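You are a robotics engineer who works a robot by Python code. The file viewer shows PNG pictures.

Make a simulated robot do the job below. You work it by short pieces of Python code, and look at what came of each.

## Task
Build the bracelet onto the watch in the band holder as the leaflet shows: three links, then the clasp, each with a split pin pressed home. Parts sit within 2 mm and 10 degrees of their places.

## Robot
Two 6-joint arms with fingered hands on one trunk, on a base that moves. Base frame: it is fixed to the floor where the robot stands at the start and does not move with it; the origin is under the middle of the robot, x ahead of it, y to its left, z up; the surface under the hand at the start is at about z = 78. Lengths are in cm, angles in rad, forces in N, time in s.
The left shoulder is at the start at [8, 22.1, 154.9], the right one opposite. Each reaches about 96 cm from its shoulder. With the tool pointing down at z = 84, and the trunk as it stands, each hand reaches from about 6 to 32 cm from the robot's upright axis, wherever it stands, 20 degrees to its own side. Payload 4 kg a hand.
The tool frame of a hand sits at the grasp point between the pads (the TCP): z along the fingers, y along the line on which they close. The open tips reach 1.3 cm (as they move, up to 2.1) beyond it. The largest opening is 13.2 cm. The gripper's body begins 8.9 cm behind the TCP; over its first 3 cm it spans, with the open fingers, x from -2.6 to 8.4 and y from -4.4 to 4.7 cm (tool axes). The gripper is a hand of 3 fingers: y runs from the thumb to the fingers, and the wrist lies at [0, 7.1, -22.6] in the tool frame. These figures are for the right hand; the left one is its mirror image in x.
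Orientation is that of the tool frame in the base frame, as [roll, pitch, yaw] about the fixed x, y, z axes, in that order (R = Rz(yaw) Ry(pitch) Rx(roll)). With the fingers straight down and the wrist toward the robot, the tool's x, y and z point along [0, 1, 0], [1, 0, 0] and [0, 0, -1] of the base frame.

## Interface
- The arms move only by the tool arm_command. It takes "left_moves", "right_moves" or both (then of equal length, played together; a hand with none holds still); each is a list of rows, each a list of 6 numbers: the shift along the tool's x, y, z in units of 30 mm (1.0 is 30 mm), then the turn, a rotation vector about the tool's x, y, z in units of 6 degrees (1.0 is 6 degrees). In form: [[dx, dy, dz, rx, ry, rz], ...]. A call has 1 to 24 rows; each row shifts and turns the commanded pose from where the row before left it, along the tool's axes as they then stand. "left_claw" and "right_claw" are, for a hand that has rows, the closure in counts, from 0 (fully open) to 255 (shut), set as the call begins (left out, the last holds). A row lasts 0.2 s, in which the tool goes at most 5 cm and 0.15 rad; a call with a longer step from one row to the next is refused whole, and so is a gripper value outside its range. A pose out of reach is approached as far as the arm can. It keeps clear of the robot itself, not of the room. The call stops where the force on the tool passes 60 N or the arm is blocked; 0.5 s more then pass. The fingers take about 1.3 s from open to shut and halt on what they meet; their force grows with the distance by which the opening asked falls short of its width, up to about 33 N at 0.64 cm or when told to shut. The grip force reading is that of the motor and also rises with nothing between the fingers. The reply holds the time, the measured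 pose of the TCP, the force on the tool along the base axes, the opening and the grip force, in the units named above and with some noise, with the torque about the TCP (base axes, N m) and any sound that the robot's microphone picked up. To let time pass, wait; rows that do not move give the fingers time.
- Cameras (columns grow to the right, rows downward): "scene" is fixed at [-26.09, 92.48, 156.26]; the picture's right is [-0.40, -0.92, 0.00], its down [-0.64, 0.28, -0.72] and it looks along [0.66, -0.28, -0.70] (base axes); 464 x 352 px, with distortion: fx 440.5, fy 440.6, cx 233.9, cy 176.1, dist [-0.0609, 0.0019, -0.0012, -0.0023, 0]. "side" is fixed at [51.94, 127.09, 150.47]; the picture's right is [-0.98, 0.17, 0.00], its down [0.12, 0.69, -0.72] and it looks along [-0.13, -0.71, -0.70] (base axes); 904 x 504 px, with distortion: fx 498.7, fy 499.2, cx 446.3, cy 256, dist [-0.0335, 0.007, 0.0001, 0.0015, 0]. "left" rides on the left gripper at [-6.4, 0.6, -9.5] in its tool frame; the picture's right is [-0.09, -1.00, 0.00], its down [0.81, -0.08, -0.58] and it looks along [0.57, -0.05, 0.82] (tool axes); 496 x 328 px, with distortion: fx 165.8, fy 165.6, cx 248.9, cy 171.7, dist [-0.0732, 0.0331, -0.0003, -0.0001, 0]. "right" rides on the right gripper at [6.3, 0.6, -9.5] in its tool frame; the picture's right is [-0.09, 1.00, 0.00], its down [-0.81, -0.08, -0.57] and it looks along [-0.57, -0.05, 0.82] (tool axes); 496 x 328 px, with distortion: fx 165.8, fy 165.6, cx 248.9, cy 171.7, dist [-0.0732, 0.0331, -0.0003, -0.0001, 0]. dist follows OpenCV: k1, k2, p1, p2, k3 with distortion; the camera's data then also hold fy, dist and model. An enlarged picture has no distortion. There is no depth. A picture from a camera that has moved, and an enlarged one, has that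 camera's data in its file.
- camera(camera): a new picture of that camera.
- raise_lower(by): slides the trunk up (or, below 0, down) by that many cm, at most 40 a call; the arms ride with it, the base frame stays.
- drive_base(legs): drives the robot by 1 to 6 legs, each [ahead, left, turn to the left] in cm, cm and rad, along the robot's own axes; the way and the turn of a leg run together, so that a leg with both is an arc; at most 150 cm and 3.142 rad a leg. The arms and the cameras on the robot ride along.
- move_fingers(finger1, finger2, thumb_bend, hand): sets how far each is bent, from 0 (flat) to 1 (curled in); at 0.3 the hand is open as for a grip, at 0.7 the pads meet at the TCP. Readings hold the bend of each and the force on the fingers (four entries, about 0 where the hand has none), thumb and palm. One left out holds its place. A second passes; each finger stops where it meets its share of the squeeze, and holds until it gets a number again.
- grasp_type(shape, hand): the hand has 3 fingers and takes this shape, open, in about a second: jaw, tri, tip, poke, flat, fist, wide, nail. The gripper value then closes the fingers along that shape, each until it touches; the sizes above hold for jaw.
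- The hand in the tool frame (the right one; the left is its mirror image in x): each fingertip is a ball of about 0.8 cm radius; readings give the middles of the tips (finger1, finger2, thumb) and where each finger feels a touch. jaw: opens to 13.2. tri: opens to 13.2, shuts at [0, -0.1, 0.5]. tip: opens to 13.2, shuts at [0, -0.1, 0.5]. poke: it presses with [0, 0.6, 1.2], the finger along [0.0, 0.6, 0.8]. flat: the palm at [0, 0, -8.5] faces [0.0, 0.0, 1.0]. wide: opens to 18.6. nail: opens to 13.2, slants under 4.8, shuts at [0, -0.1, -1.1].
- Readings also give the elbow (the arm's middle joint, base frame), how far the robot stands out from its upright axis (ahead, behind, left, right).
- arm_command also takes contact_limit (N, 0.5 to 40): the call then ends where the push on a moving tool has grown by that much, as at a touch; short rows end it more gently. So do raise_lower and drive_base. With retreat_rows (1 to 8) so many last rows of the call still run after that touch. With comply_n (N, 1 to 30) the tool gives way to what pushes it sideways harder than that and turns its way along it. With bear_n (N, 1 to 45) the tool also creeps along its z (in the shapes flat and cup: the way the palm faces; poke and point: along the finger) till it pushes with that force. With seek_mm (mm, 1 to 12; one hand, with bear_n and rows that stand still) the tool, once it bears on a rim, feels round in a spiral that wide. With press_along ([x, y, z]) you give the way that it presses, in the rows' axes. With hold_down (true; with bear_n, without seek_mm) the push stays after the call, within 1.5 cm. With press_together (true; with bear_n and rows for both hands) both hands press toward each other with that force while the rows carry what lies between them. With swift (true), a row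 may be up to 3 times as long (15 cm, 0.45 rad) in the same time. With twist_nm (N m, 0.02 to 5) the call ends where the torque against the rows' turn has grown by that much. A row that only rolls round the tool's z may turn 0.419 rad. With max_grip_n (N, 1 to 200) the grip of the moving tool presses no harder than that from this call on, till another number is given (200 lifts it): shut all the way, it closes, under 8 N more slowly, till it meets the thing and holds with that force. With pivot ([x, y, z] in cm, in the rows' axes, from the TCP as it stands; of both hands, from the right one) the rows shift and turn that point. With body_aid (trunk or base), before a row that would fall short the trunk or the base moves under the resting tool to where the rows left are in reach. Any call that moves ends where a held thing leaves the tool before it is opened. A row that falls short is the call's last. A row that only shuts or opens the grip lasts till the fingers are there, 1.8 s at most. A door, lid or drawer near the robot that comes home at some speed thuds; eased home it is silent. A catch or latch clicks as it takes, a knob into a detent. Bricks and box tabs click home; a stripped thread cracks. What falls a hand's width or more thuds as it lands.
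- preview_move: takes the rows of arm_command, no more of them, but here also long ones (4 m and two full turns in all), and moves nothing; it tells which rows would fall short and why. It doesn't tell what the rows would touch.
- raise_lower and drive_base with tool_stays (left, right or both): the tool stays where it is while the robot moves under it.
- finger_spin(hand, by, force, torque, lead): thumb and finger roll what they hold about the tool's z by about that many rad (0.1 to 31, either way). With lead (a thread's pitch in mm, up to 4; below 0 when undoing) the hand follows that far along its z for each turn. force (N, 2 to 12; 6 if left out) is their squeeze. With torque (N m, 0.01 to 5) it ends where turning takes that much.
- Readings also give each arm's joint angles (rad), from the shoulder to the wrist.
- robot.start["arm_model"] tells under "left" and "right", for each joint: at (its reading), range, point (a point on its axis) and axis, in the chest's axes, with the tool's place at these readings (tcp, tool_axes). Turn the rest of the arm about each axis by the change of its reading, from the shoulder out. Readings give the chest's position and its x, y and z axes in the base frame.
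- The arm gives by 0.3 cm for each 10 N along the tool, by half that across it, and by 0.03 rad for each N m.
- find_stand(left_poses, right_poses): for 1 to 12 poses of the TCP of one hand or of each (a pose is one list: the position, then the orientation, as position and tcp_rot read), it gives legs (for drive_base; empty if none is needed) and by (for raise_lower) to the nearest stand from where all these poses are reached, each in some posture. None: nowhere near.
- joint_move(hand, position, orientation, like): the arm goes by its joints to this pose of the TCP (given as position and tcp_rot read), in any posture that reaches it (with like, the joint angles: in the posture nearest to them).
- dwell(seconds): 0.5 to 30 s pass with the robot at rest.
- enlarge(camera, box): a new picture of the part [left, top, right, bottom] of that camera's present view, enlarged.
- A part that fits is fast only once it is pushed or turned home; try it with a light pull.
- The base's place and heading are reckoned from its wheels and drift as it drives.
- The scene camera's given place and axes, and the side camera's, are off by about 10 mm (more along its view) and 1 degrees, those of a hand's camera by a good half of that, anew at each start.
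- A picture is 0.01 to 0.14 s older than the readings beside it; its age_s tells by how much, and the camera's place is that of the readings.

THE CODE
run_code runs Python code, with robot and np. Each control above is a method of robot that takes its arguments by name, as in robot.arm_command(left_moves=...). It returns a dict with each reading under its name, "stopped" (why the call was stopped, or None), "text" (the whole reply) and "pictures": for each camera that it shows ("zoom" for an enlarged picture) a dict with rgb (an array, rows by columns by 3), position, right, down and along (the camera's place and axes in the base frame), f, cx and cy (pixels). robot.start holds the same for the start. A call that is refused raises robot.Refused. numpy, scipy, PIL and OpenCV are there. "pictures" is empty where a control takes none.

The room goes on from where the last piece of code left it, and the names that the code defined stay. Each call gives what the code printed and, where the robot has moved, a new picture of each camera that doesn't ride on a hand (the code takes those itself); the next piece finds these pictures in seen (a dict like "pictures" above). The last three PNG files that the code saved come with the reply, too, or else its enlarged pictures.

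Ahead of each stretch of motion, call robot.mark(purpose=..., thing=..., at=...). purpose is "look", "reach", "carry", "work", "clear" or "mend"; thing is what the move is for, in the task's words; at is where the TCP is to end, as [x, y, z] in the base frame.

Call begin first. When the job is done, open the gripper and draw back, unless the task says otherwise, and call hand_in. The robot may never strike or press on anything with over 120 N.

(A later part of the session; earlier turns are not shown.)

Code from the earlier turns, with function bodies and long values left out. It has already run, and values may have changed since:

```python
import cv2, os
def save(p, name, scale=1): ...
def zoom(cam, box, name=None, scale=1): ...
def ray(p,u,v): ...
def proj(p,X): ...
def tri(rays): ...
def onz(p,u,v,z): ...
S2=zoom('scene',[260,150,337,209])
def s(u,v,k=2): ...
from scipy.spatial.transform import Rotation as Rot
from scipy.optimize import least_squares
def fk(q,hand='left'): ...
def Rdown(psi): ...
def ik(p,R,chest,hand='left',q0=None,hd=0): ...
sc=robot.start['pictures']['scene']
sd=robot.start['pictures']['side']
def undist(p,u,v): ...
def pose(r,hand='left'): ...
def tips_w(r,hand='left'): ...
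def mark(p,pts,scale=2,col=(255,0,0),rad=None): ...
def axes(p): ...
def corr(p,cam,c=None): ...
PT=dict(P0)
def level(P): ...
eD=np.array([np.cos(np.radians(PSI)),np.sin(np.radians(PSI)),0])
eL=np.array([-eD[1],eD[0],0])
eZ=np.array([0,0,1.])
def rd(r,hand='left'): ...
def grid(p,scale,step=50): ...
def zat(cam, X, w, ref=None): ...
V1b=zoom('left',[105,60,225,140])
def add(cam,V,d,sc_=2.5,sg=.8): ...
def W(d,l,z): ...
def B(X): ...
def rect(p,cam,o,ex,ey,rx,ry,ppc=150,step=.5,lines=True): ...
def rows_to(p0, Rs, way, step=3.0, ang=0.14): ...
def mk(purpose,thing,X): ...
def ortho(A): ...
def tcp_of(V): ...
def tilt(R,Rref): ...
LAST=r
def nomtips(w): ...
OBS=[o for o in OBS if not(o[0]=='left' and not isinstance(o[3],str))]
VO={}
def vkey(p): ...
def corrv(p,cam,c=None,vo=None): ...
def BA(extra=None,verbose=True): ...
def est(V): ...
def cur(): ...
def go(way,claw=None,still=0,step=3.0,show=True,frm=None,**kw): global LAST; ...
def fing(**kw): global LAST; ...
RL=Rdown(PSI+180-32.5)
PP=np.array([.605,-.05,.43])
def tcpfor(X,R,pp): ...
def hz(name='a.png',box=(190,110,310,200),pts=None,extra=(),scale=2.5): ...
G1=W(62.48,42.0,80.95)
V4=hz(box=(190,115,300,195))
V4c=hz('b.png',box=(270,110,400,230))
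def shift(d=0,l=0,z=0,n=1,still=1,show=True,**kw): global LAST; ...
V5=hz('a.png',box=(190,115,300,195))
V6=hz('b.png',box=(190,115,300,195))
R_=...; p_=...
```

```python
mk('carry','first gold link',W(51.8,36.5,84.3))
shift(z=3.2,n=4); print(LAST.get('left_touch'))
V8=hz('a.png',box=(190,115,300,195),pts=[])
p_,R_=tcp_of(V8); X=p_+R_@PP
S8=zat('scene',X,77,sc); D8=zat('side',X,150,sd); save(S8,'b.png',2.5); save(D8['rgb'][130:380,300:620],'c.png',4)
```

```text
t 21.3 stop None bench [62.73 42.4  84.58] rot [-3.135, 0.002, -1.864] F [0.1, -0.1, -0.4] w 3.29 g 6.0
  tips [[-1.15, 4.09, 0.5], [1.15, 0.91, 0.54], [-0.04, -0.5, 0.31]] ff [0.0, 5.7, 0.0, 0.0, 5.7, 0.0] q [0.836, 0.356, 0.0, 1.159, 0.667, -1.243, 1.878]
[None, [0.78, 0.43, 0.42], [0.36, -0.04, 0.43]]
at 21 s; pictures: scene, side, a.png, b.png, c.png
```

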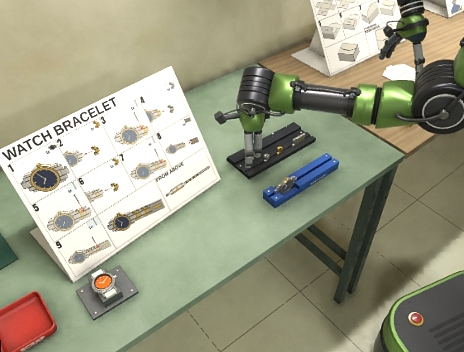

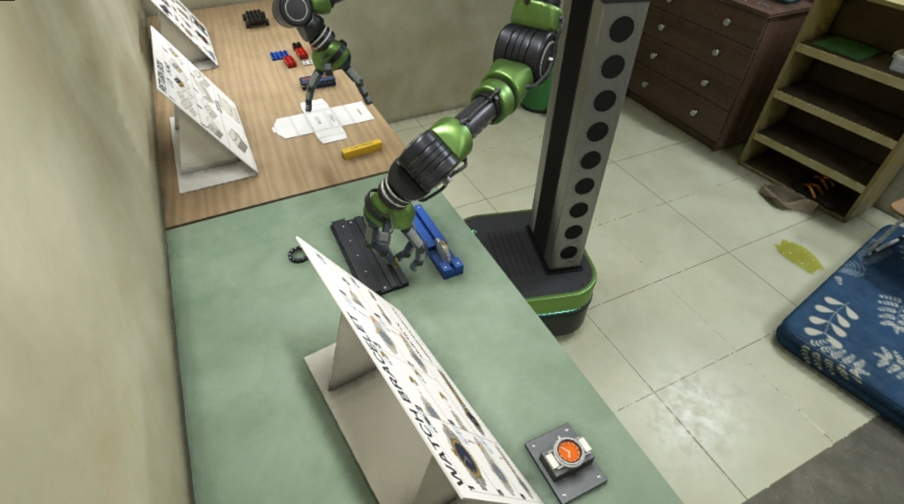

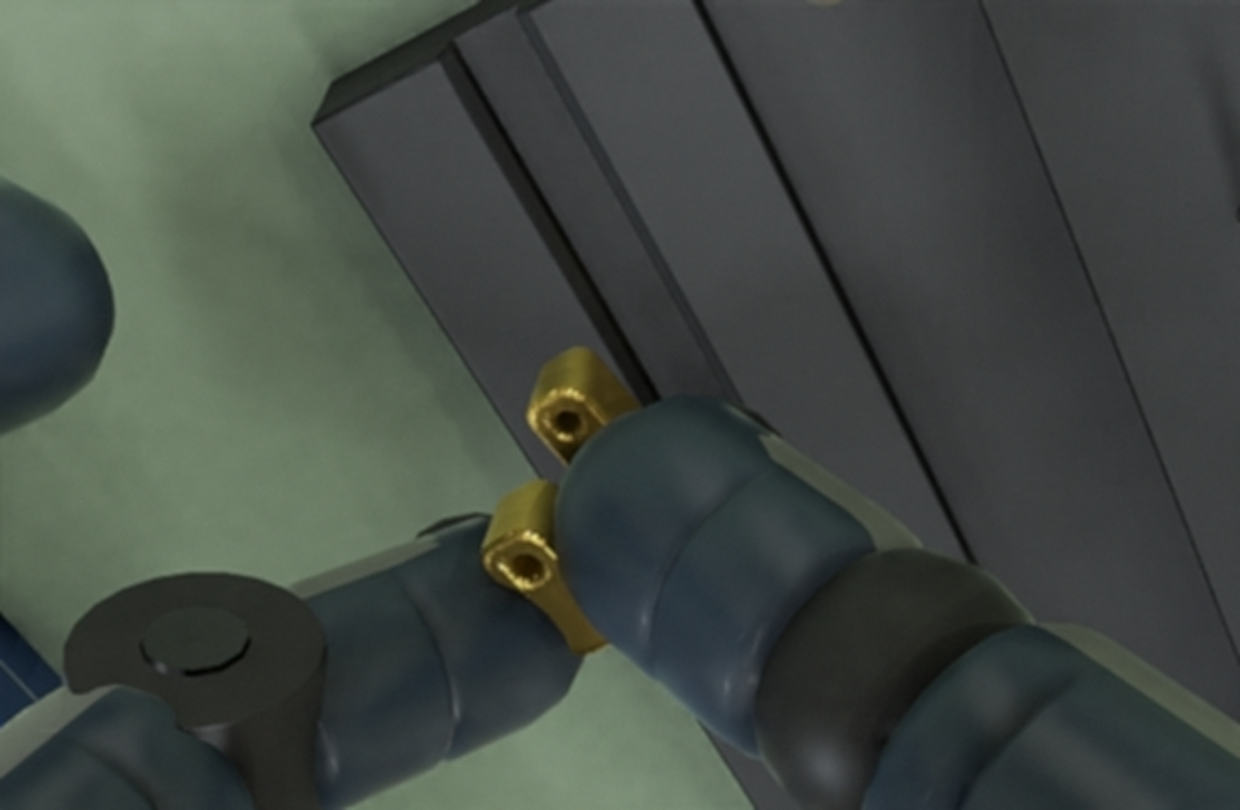

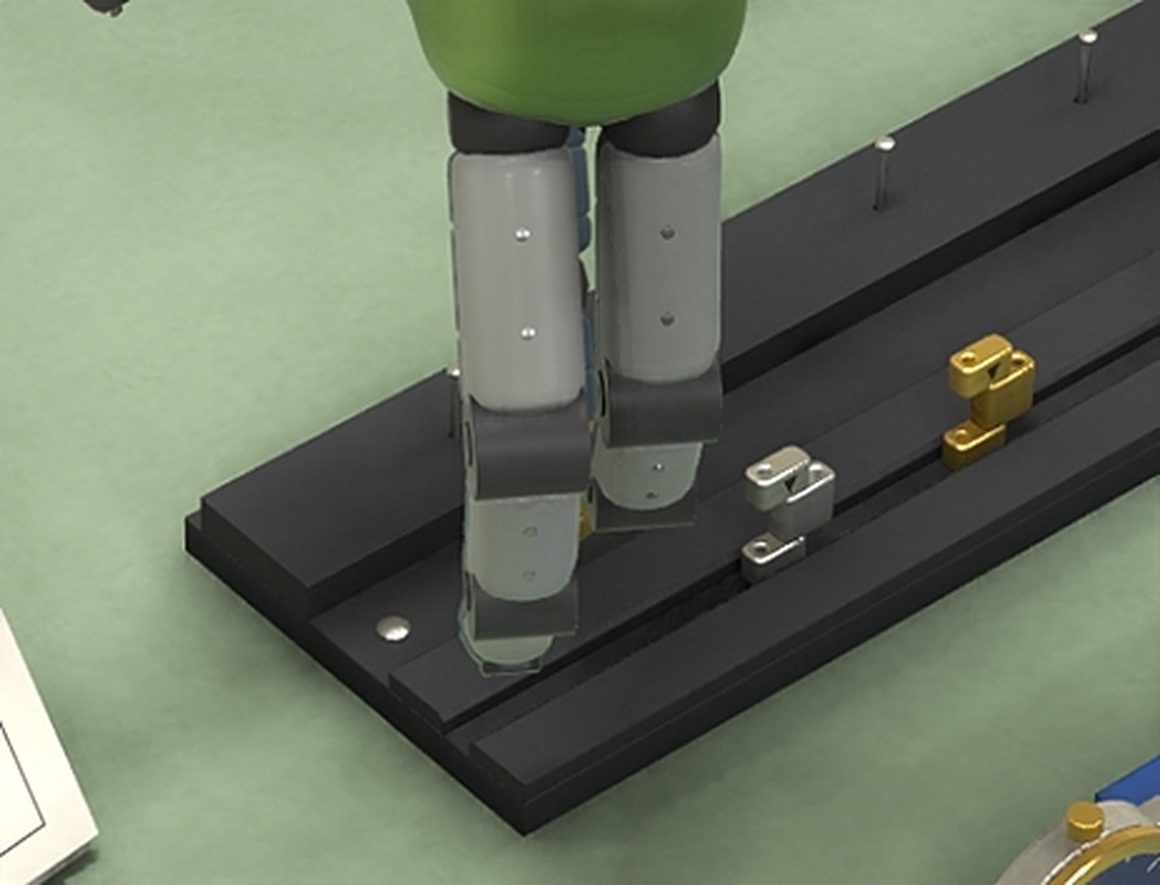

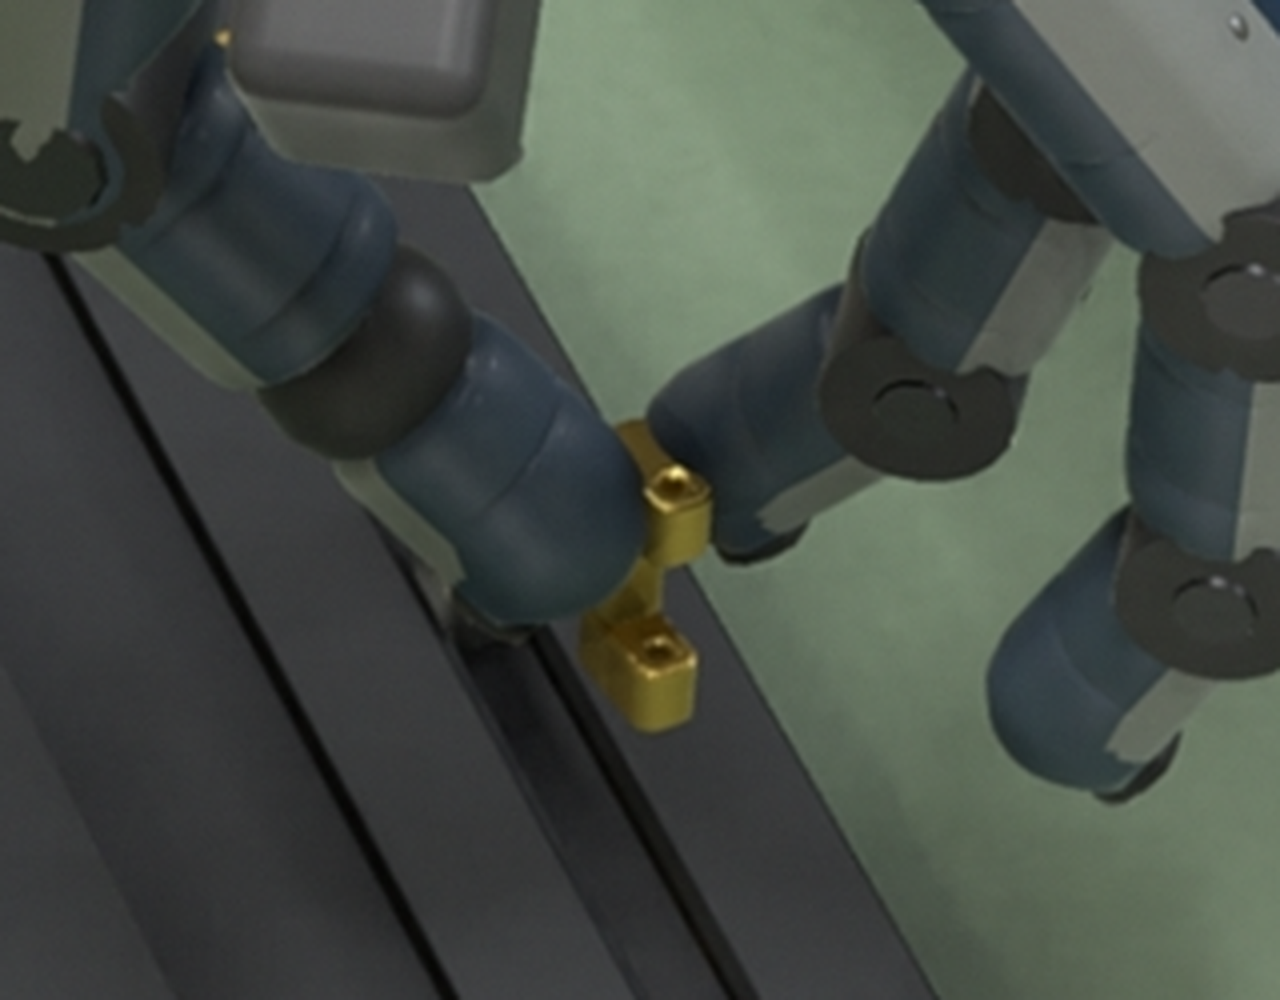

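```python
def fitview(V,d,sc_=2.5,sg=.8,others=()):
    # fit a small offset for this hand view from known features
    obs=[(V,k,uv) for k,uv in d.items()]+[(U,k,uv) for U,dd in others for k,uv in dd.items()]
    def f(o):
        res=[]
        for U,k,uv in obs: res+=list((proj(corrv(U,'left',vo=o),PT[k])-s(*uv,sc_))/sg)
        return np.r_[res,o[:3]/.07,o[3:]/.002]
    r=least_squares(f,np.zeros(6),x_scale=[1,1,1,.01,.01,.01]); VO[vkey(V)]=r.x
    print('view off',B(r.x[:3]).round(3),'res',(r.fun[:-6]*sg).round(1))
fitview(V5,{'tscrA':(868,104),'L1hole':(576,549),'L1low':(584,423)})
def rr(a0,a1,hw,rad,z,n=5):
    P=[]
    for ca,cb,t0 in ((a1-rad,hw-rad,0),(a0+rad,hw-rad,90),(a0+rad,-hw+rad,180),(a1-rad,-hw+rad,270)):
        for t in np.radians(np.linspace(t0,t0+90,n)): P.append([ca+rad*np.cos(t),cb+rad*np.sin(t),z])
    return np.array(P+P[:1])
def circ(a,z,r): return np.array([[a+r*np.cos(t),r*np.sin(t),z] for t in np.linspace(0,2*np.pi,17)])
LM=[rr(-.86,.29,.29,.15,z) for z in (0,-.62,-1.8,-2.42)]+[rr(-1.49,-.34,.29,.15,z) for z in (-.68,-1.74)]+[circ(0,0,.12),circ(0,-1.8,.12),circ(-1.2,-.68,.12)]
RB=np.array([eL,-eD,eZ]).T   # link axes: a toward the watch, b toward the robot, c up
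def draw(c,model,X,Rm,scale,im=None,col=(255,0,0)):
    if im is None: im=cv2.resize(c['rgb'],None,fx=scale,fy=scale,interpolation=cv2.INTER_CUBIC).copy()
    for M in model:
        u=np.array([(proj(c,X+Rm@m)+.5)*scale-.5 for m in M]); cv2.polylines(im,[(u*16).astype(np.int32)],False,col,1,cv2.LINE_AA,4)
    return im
print(np.linalg.det(RB))
def fitobj(obs,X0,R0_,pr=(1,.2)):
    def f(x):
        R=Rot.from_rotvec(x[3:]).as_matrix()@R0_; res=[]
        for c,m,uv,sg in obs: res+=list((proj(c,X0+x[:3]+R@np.array(m,float))-uv)/sg)
        return np.r_[res,x[:3]/pr[0],x[3:]/pr[1]]
    r=least_squares(f,np.zeros(6)); cov=np.linalg.inv(r.jac.T@r.jac)
    X=X0+r.x[:3]; R=Rot.from_rotvec(r.x[3:]).as_matrix()@R0_
    print('obj',B(X).round(2),'rot about D,L,Z',tilt(R,R0_),'sd',np.sqrt(np.diag(cov))[:3].round(2),np.degrees(np.sqrt(np.diag(cov))[3:]).round(1),'res',r.fun[:-6].round(1))
    return X,R
c8=corrv(V8,'left'); d8=corr(D8,'side')
obs=[(c8,(0,0,0),s(526,567),.8),(c8,(0,0,-1.8),s(566,421),.8),(c8,(-.86,0,0),s(598,648),2),
     (d8,(0,0,0),np.array(s(675,484,4))+[300,130],.7),(d8,(0,0,-1.8),np.array(s(657,649,4))+[300,130],.7)]
XL,RLk=fitobj(obs,PT['L1hole']+[0,0,3.2],RB)
save(draw(corrv(V5,'left'),LM,PT['L1hole'],RB,4)[450:1150,650:1350],'a.png',1.3)
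save(draw(c8,LM,XL,RLk,4)[450:1150,650:1350],'b.png',1.3)
save(draw(d8,LM,XL,RLk,8)[1700:2600,3200:4200],'c.png')
```

```text
view off [-0.012 -0.077 -0.033] res [-0.5  0.6  0.1  0.6  0.5 -1.1]
1.0
obj [60.69 37.75 80.06] rot about D,L,Z [ 18.1  -35.11  31.3 ] sd [0.02 0.1  0.11] [3.3 2.5 6.3] res [ -2.6  -2.3 -10.5  12.1  -5.4 -16.8  -3.   -5.6 -13.5   8. ]
at 21 s; pictures: a.png, b.png, c.png
```

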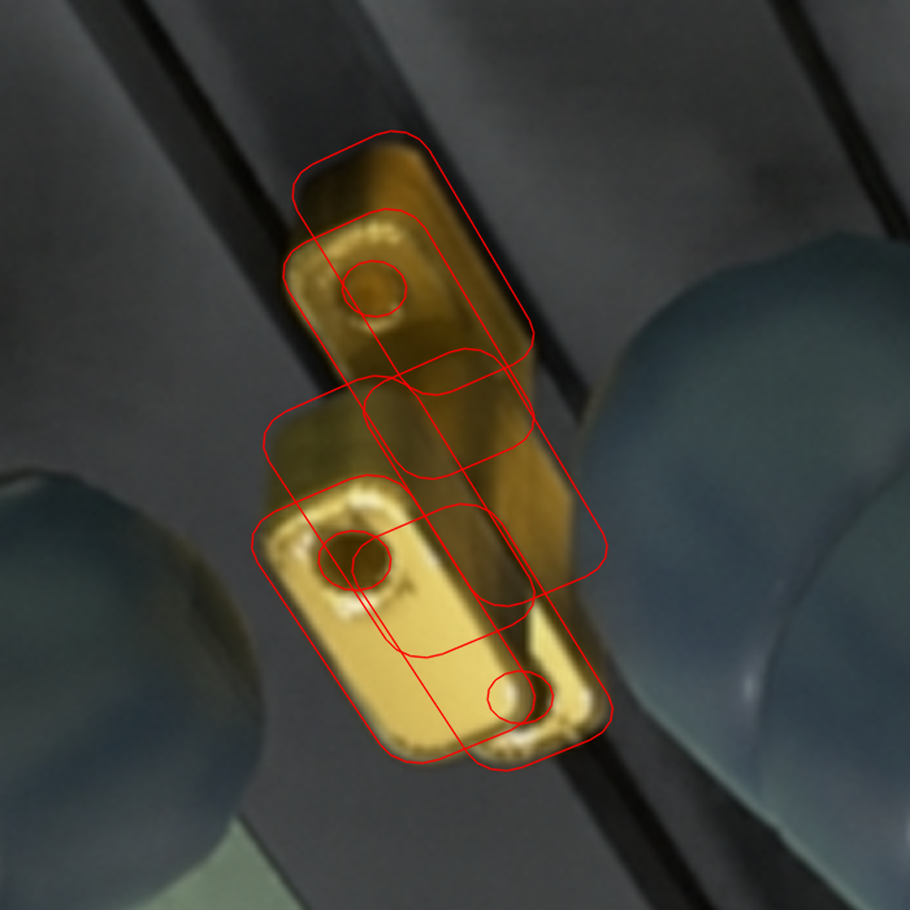

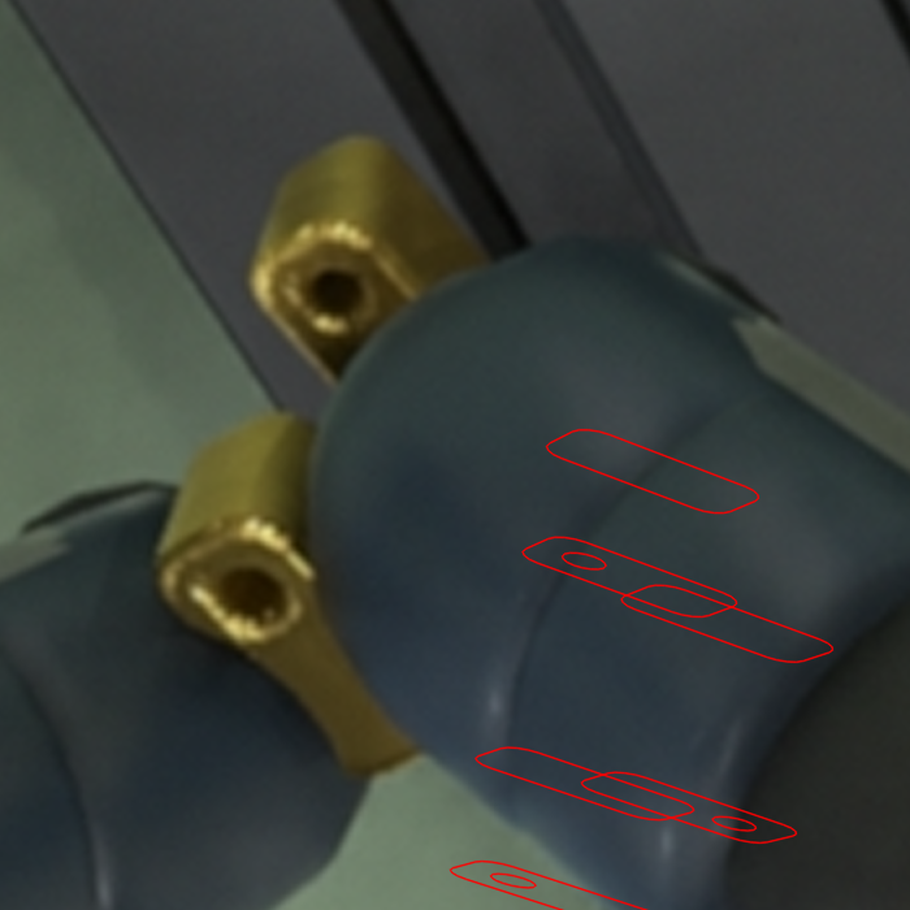

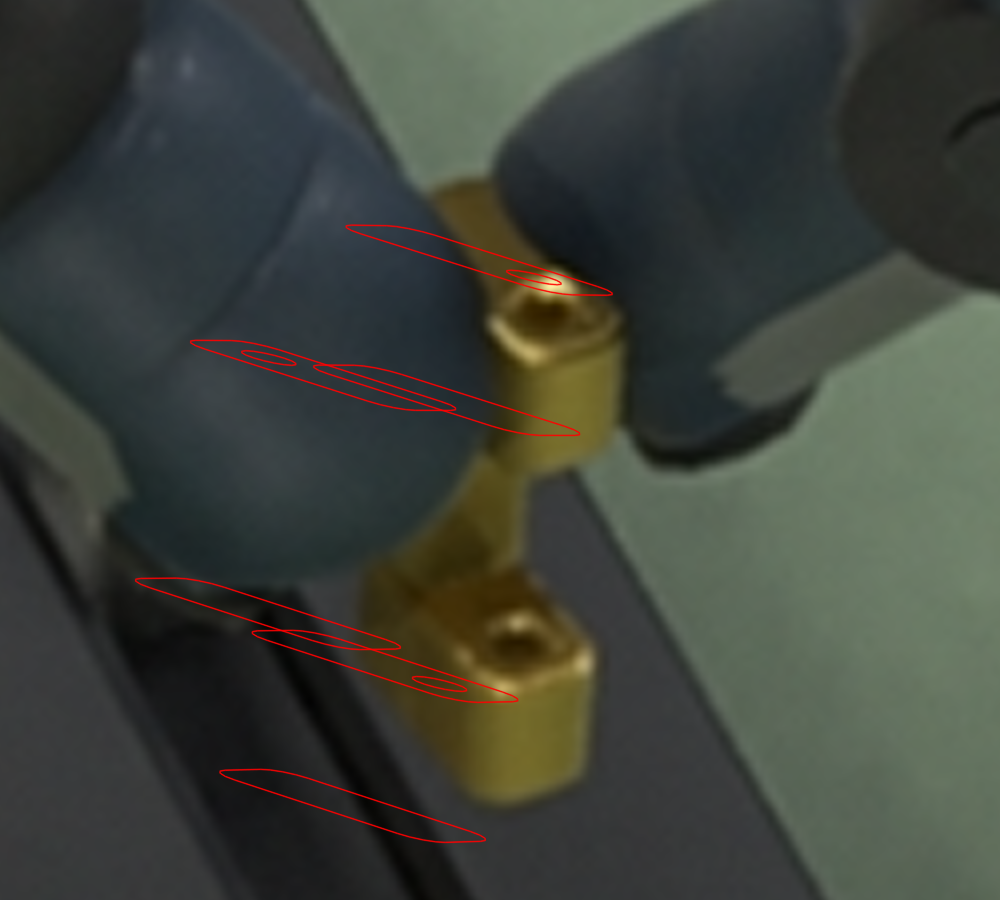

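```python
LM=[rr(-.85,.275,.275,.16,z) for z in (0,-.62,-1.8,-2.42)]+[rr(-1.475,-.35,.275,.16,z) for z in (-.68,-1.74)]+[circ(0,0,.12),circ(0,-1.8,.12),circ(-1.2,-.68,.12)]
def h(u,v): return np.array(s(u,v,2.5))
obs=[(c8,(0,0,0),h(526,567),.8),(c8,(0,0,-1.8),h(566,421),.8),(c8,(-.85,0,0),h(600,647),2),
     (d8,(0,0,0),np.array(s(675,484,4))+[300,130],1.5),(d8,(0,0,-1.8),np.array(s(657,649,4))+[300,130],1.5)]
XL,RLk=fitobj(obs,PT['L1hole']+[0,0,3.2],RB,pr=(.2,.2))
save(draw(c8,LM,XL,RLk,4)[450:1150,600:1300],'b.png',1.3)
save(draw(d8,LM,XL,RLk,8)[1700:2600,3200:4200],'c.png')
p_,R_=est(V8); print(R_.T@(XL-p_)); p5,R5=est(V5); print(R5.T@(PT['L1hole']-p5))
```

```text
obj [62.27 42.68 84.76] rot about D,L,Z [-0.33 -6.93  8.2 ] sd [0.02 0.06 0.08] [0.8 0.7 2.8] res [-0.   0.   0.1  0.2  0.   0.5 -0.6  0.5  0.4  1. ]
[ 0.20203154  0.52578877 -0.11119738]
[0.18123143 0.19616965 0.10562071]
at 21 s; pictures: b.png, c.png
```

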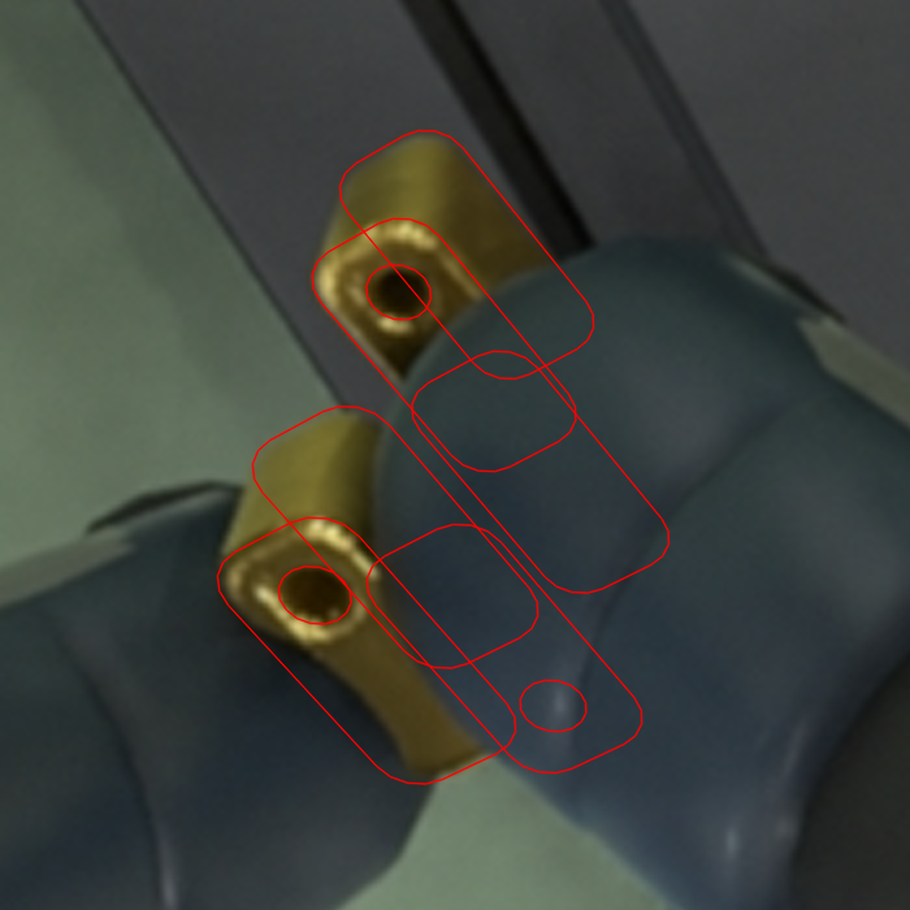

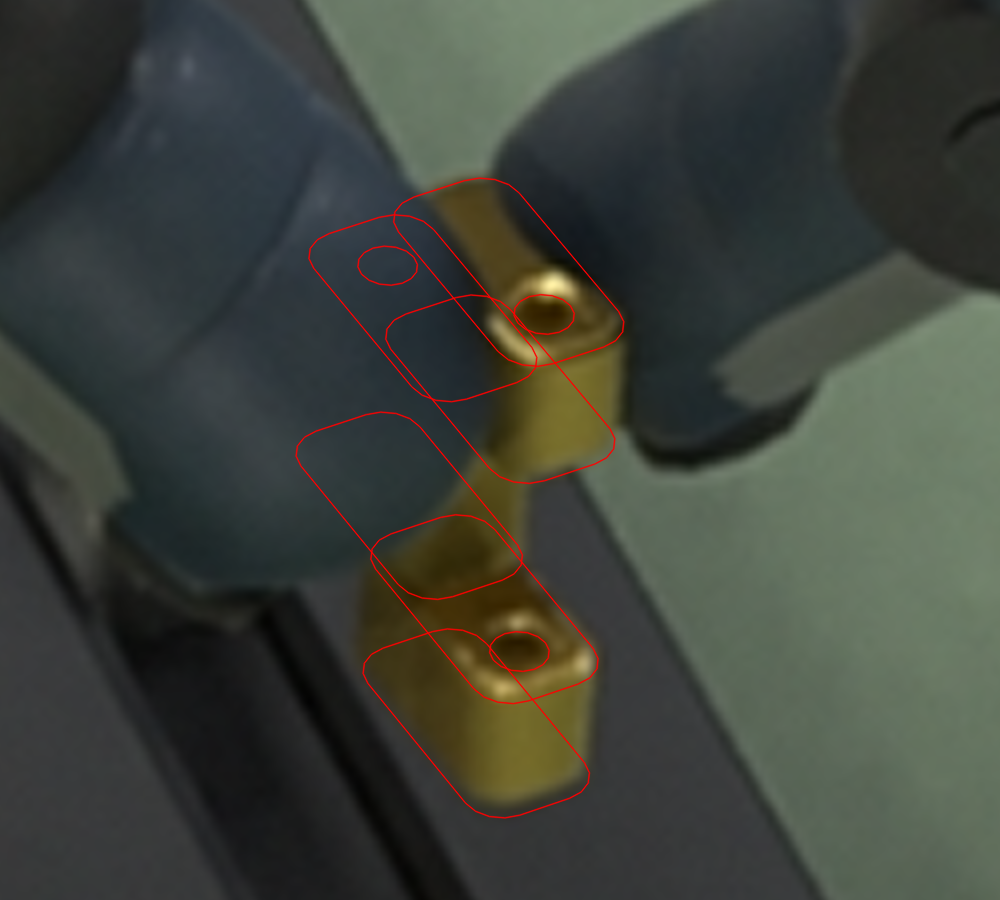

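```python
def inhand(V,X,Rm,uv=None,ztool=None):
    p,R=est(V); x=R.T@(X-p)
    if ztool is not None:
        cp=R.T@(corrv(V,'left')['position']-p); x=cp+(x-cp)*(ztool-cp[2])/(x[2]-cp[2])
    return x,R.T@Rm
xh,Rh=inhand(V8,XL,RLk,ztool=0.03); print(xh)
def tcp_for_obj(X,Rm=RB): 
    R=Rm@Rh.T; return np.array(X)-R@xh,R
dH=51.53; lH=37.62
Ta,Ra=tcp_for_obj(W(56.5,38.0,85.4)); Tb,Rb=tcp_for_obj(W(dH,lH-1.0,84.3)); Tc,Rc=tcp_for_obj(W(dH,lH-1.0,83.4))
for T in (Ta,Tb,Tc): print(B(T).round(2),'finger1',B(T+Ra@[-1.2,4.1,.47]).round(2),'thumb',B(T+Ra@[0,-.5,.33]).round(2))
mk('carry','first gold link',Tc)
go([(Ta,Ra,3),(Tb,Rb,3),(Tc,Rc,1)],still=1); print(LAST.get('left_touch'))
PT['wholeR']=W(dH,lH,81.51)
V9=hz('a.png',box=(190,115,300,195),pts=[PT['wholeR'],PT['crown'],PT['wholeL']]); V9b=hz('b.png',box=(140,40,290,150))
D9=zat('side',W(dH,lH,82),150,sd); save(D9['rgb'][130:380,300:620],'c.png',4)
```

```text
[0.30205068 0.53168264 0.03      ]
[57.1  37.88 85.36] finger1 [54.72 41.46 85.2 ] thumb [57.44 37.56 84.99]
[52.13 36.5  84.26] finger1 [49.75 40.08 84.1 ] thumb [52.47 36.18 83.89]
[52.13 36.5  83.36] finger1 [49.75 40.08 83.2 ] thumb [52.47 36.18 82.99]
t 23.2 stop None bench [52.09 36.58 83.29] rot [3.045, -0.068, -2.007] F [-1.0, 0.4, 0.0] w 3.29 g 5.4
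  tips [[-1.15, 4.09, 0.5], [1.15, 0.91, 0.54], [-0.04, -0.5, 0.31]] ff [0.0, 5.8, 0.0, 0.0, 5.8, 0.0] q [0.822, 0.098, 0.0, 1.489, 0.593, -1.459, 1.876]
[None, [0.7, 0.51, 0.35], [0.42, 0.02, 0.48]]
at 23 s; pictures: scene, side, a.png, b.png, c.png
```

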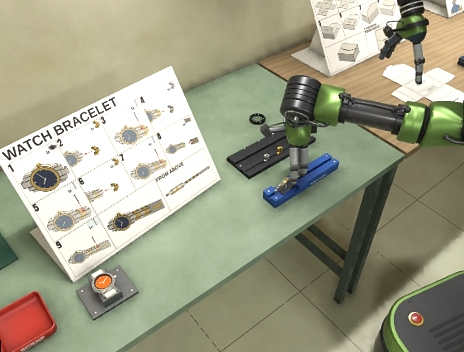

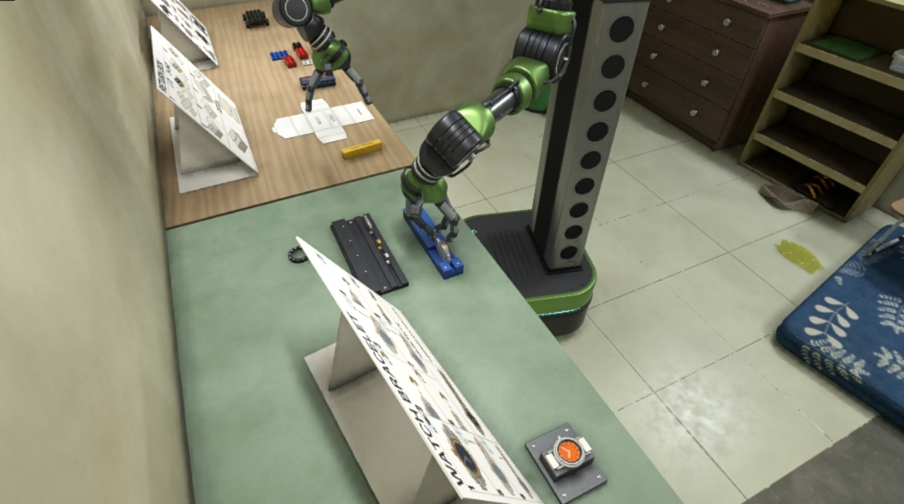

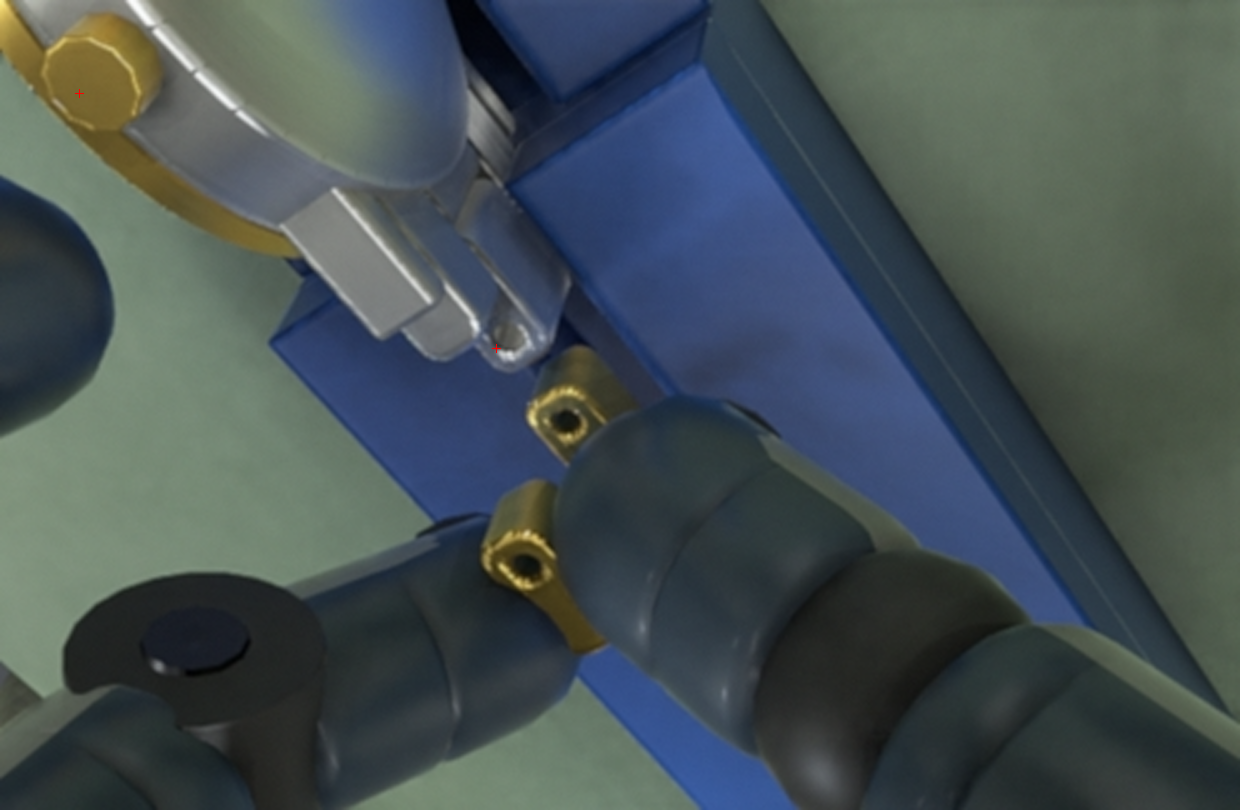

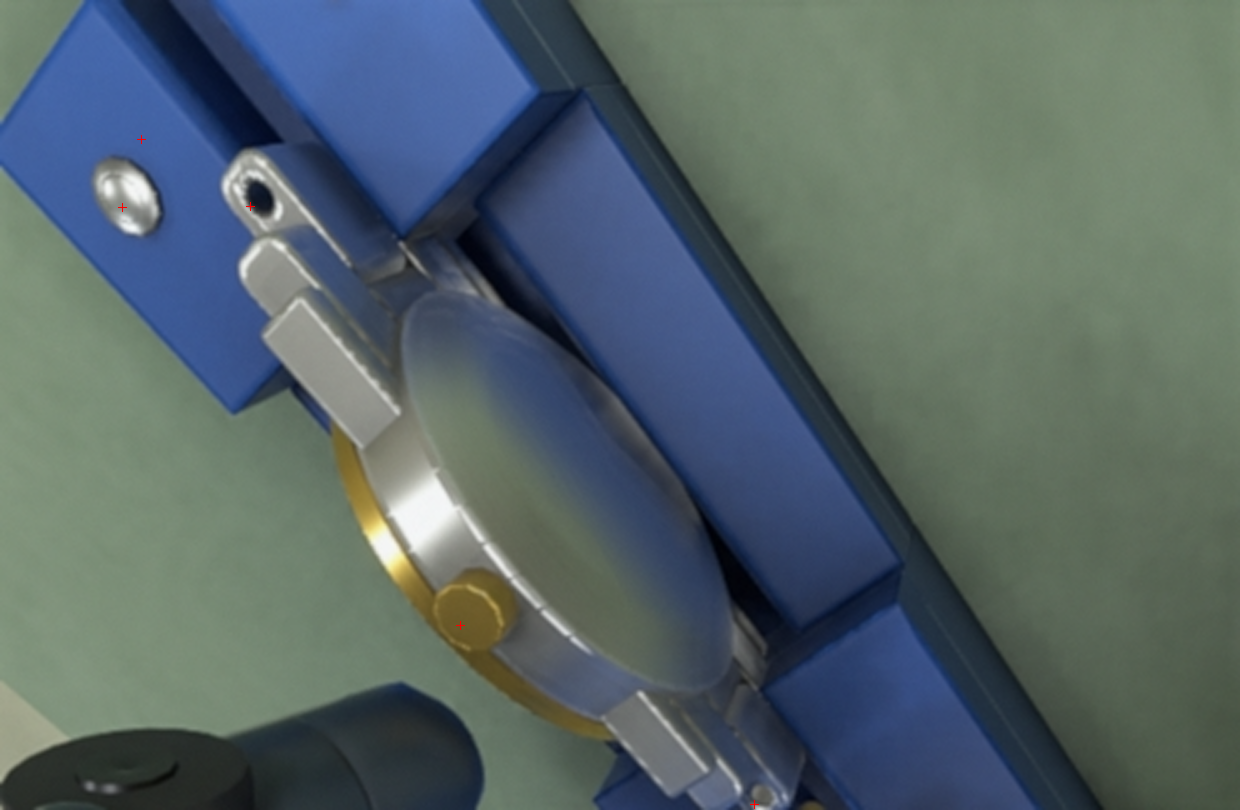

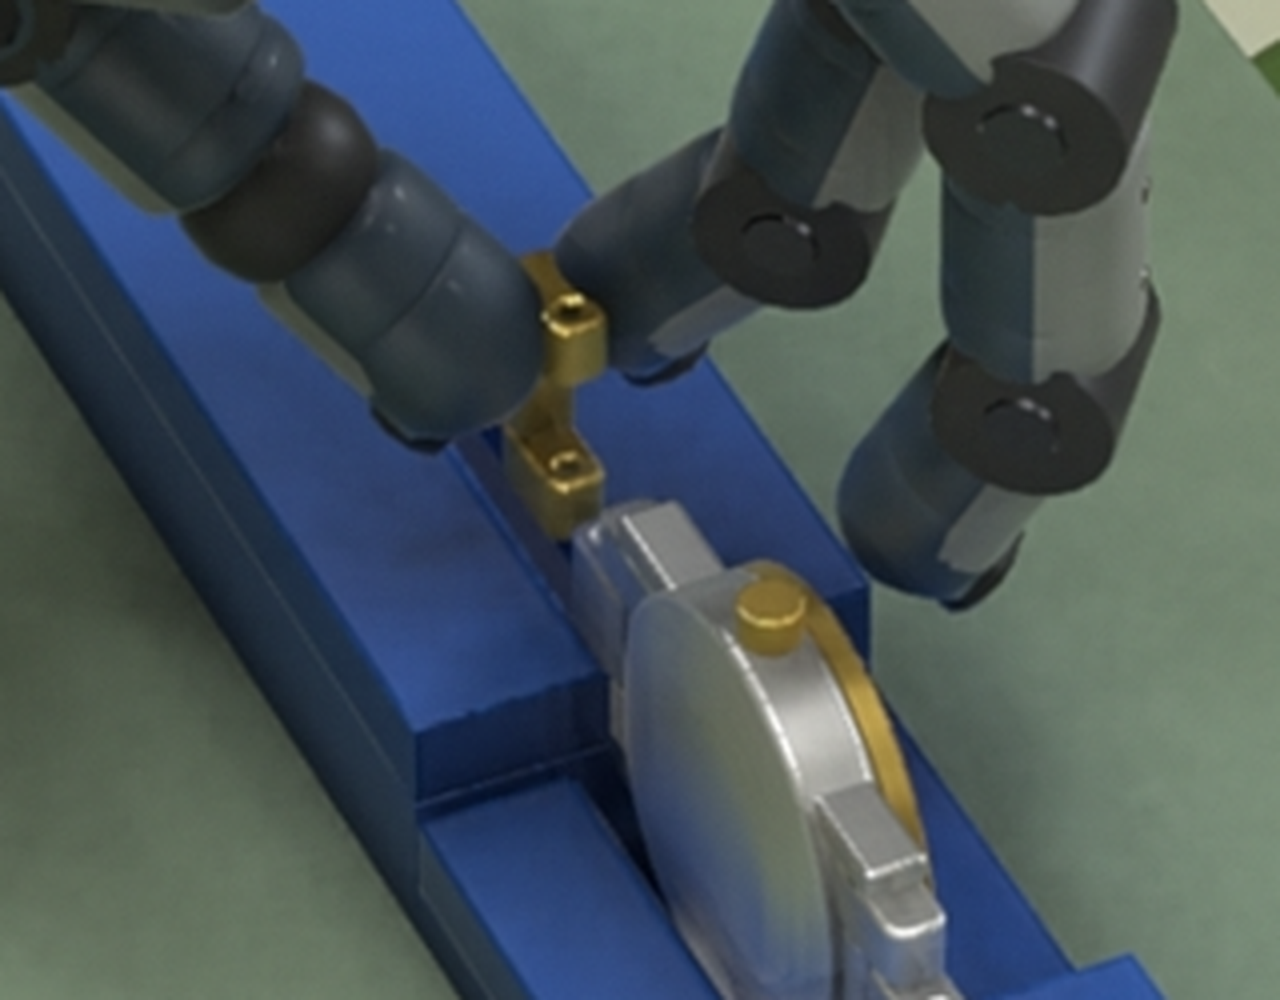

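```python
PT.update(hcA=W(53.7,38.9,80.65),hcB=W(51.9,38.9,80.65),hcC=W(49.3,38.9,80.65),hcD=W(53.7,43,80.65),hcE=W(49.3,43,80.65))
add('left',V9,{'crown':(94,82),'wholeR':(510,340)}); add('left',V9,{'hcA':(707,64),'hcB':(510,184),'hcC':(272,342)},sg=1.2)
add('left',V9b,{'hs2':(127,196),'wholeL':(258,198),'crown':(469,616)}); add('left',V9b,{'hcA':(900,604),'hcB':(765,692),'hcD':(537,90),'hcE':(233,412)},sg=1.2)
add('left',V1b,{'hcA':(848,757),'hcC':(538,735),'hcD':(791,376),'hcE':(438,343)},sg=1.2)
add('scene',S2,{'hcC':(474,432),'hcE':(284,553),'wholeR':(429,330)},2,1.0)
def dd(u,v): return np.array(s(u,v,4))+[300,130]
for k,uv in {'hcA':(416,735),'hcC':(868,583),'crown':(771,598)}.items(): OBS.append(('side',D9,dd(*uv),k,1.))
def level(P):
    o=[]
    for g in (['pin1','pin2','pin3','pin4'],['hs1','hs2','hs3','hs4'],['L1hole','L2hole','L3hole','Chole'],['tscrA','tscrB'],['hcA','hcB','hcC','hcD','hcE'],['wholeL','wholeR']):
        z=np.array([P[n][2] for n in g]); o+=list((z-z.mean())/.02)
    for a in ('L1','L2','L3','C'): o+=list((P[a+'hole']-P[a+'low'])[:2]/.04)
    return o
r=BA(level)
for k in PT: print(k,B(PT[k]).round(2))
c9=corrv(V9,'left'); d9=corr(D9,'side')
obs=[(c9,(0,0,0),h(526,567),.8),(c9,(0,0,-1.8),h(566,421),.8),(c9,(-.85,0,0),h(600,647),2),
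     (d9,(0,0,0),dd(571,311),1),(d9,(0,0,-1.8),dd(564,466),1)]
p_,R_=est(V9); print('pred',B(p_+R_@xh).round(2),tilt(R_@Rh,RB))
XL,RLk=fitobj(obs,p_+R_@xh,RB,pr=(.2,.2)); print(R_.T@(XL-p_))
```

```text
cost 40.95755150432464 315
scene [-0.87 -0.32  0.69] [ 0.17 -0.59 -0.11]
side [ 0.32 -0.23 -0.27] [ 0.58  0.29 -0.58]
left [ 0.41 -0.06  0.26] [-0.23 -0.26 -0.22]
[57.  41.8 92.4] [-0.065 -0.     0.024] [-0.04  0.03  0.01]
[ 61.5  48.3 102.5] [-0.003 -0.039  0.043] [ 0.01  0.06 -0.  ]
[61.7 48.4 94.6] [ 0.047 -0.039 -0.024] [-0.01 -0.    0.06]
[61.8 48.3 92.4] [ 0.107  0.025 -0.023] [ 0.02 -0.07 -0.03]
[65.7 48.2 91. ] [-0.024  0.02  -0.029] [-0.    0.01 -0.  ]
tips [-0.8 -1.6 -0.9  0.1  1.7  0.7]
pin1 [67.95 40.17 81.29]
pin2 [67.94 35.17 81.28]
pin3 [67.95 30.16 81.29]
pin4 [67.95 25.18 81.29]
tscrA [65.42 43.59 78.97]
tscrB [65.42 21.61 78.97]
L1hole [62.52 42.49 81.32]
L2hole [62.53 37.79 81.3 ]
L3hole [62.54 33.1  81.31]
Chole [62.54 27.6  81.31]
L1low [62.53 42.49 79.53]
L2low [62.54 37.78 79.51]
L3low [62.55 33.08 79.47]
Clow [62.55 27.6  79.51]
hs1 [52.96 45.08 80.72]
hs2 [50.15 45.08 80.73]
hs3 [52.96 25.12 80.72]
hs4 [50.15 25.12 80.73]
crown [51.58 40.9  83.42]
wholeL [51.55 44.19 81.5 ]
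hcorner_tbl [49.35 46.07 78.27]
wholeR [51.57 37.58 81.5 ]
hcA [53.77 38.33 80.67]
hcB [51.99 38.35 80.68]
hcC [49.41 38.31 80.69]
hcD [53.72 43.47 80.68]
hcE [49.39 43.46 80.68]
pred [51.53 36.81 83.39] [ 0.08  0.25 -0.18]
obj [51.62 36.89 83.54] rot about D,L,Z [-0.13 -0.13  0.58] sd [0.03 0.04 0.05] [0.7 0.7 2.8] res [-0.3  0.   0.5 -0.   0.2  0.4 -0.7 -0.1  1.2  0.5]
[ 0.19447071  0.52998947 -0.13096949]
at 23 s; pictures: none, as the robot has not moved
```

```python
xh=R_.T@(XL-p_); Rh=R_.T@RLk
def seq(steps,still=2,**kw):
    global LAST
    p,R=pose(LAST); rows=[]
    for d,l,z,n in steps:
        v=R.T@W(d,l,z)/3/n; rows+=[[float(x) for x in v]+[0.,0.,0.]]*n
    LAST=robot.arm_command(left_moves=rows+[[0.]*6]*still,**kw); rd(LAST)
    if 'left_mean force' in LAST: print('  meanF bench',B(LAST['left_mean force']).round(2))
    print('  ',LAST.get('left_touch'),[l for l in LAST['text'].split('\n') if 'sound' in l or 'hear' in l or 'seek' in l])
    return LAST
def look(X,pts=('wholeR','crown','hcA','hcB','hcC')):
    V=hz('a.png',box=(190,115,300,195),pts=[PT[k] for k in pts])
    D=zat('side',X,150,sd); save(D['rgb'][130:380,300:620],'c.png',4); return V,D
mk('carry','first gold link',p_+W(-.05,-.05,-1.38))
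seq([(-.05,-.05,-.3,1),(0,0,-1.08,4)],still=3,contact_limit=4)
V10,D10=look(W(dH,lH,82))
```

```text
t 25.0 stop None bench [52.14 36.52 82.16] rot [3.045, -0.068, -2.007] F [0.4, 0.0, 0.0] w 3.29 g 6.0
  tips [[-1.15, 4.09, 0.5], [1.15, 0.91, 0.54], [-0.04, -0.5, 0.31]] ff [0.0, 5.8, 0.0, 0.0, 5.7, 0.1] q [0.82, 0.101, 0.0, 1.445, 0.595, -1.424, 1.855]
  meanF bench [-0.04  0.01  0.13]
   [None, [0.79, 0.51, 0.35], [0.4, -0.04, 0.31]] []
at 25 s; pictures: scene, side, a.png, c.png
```

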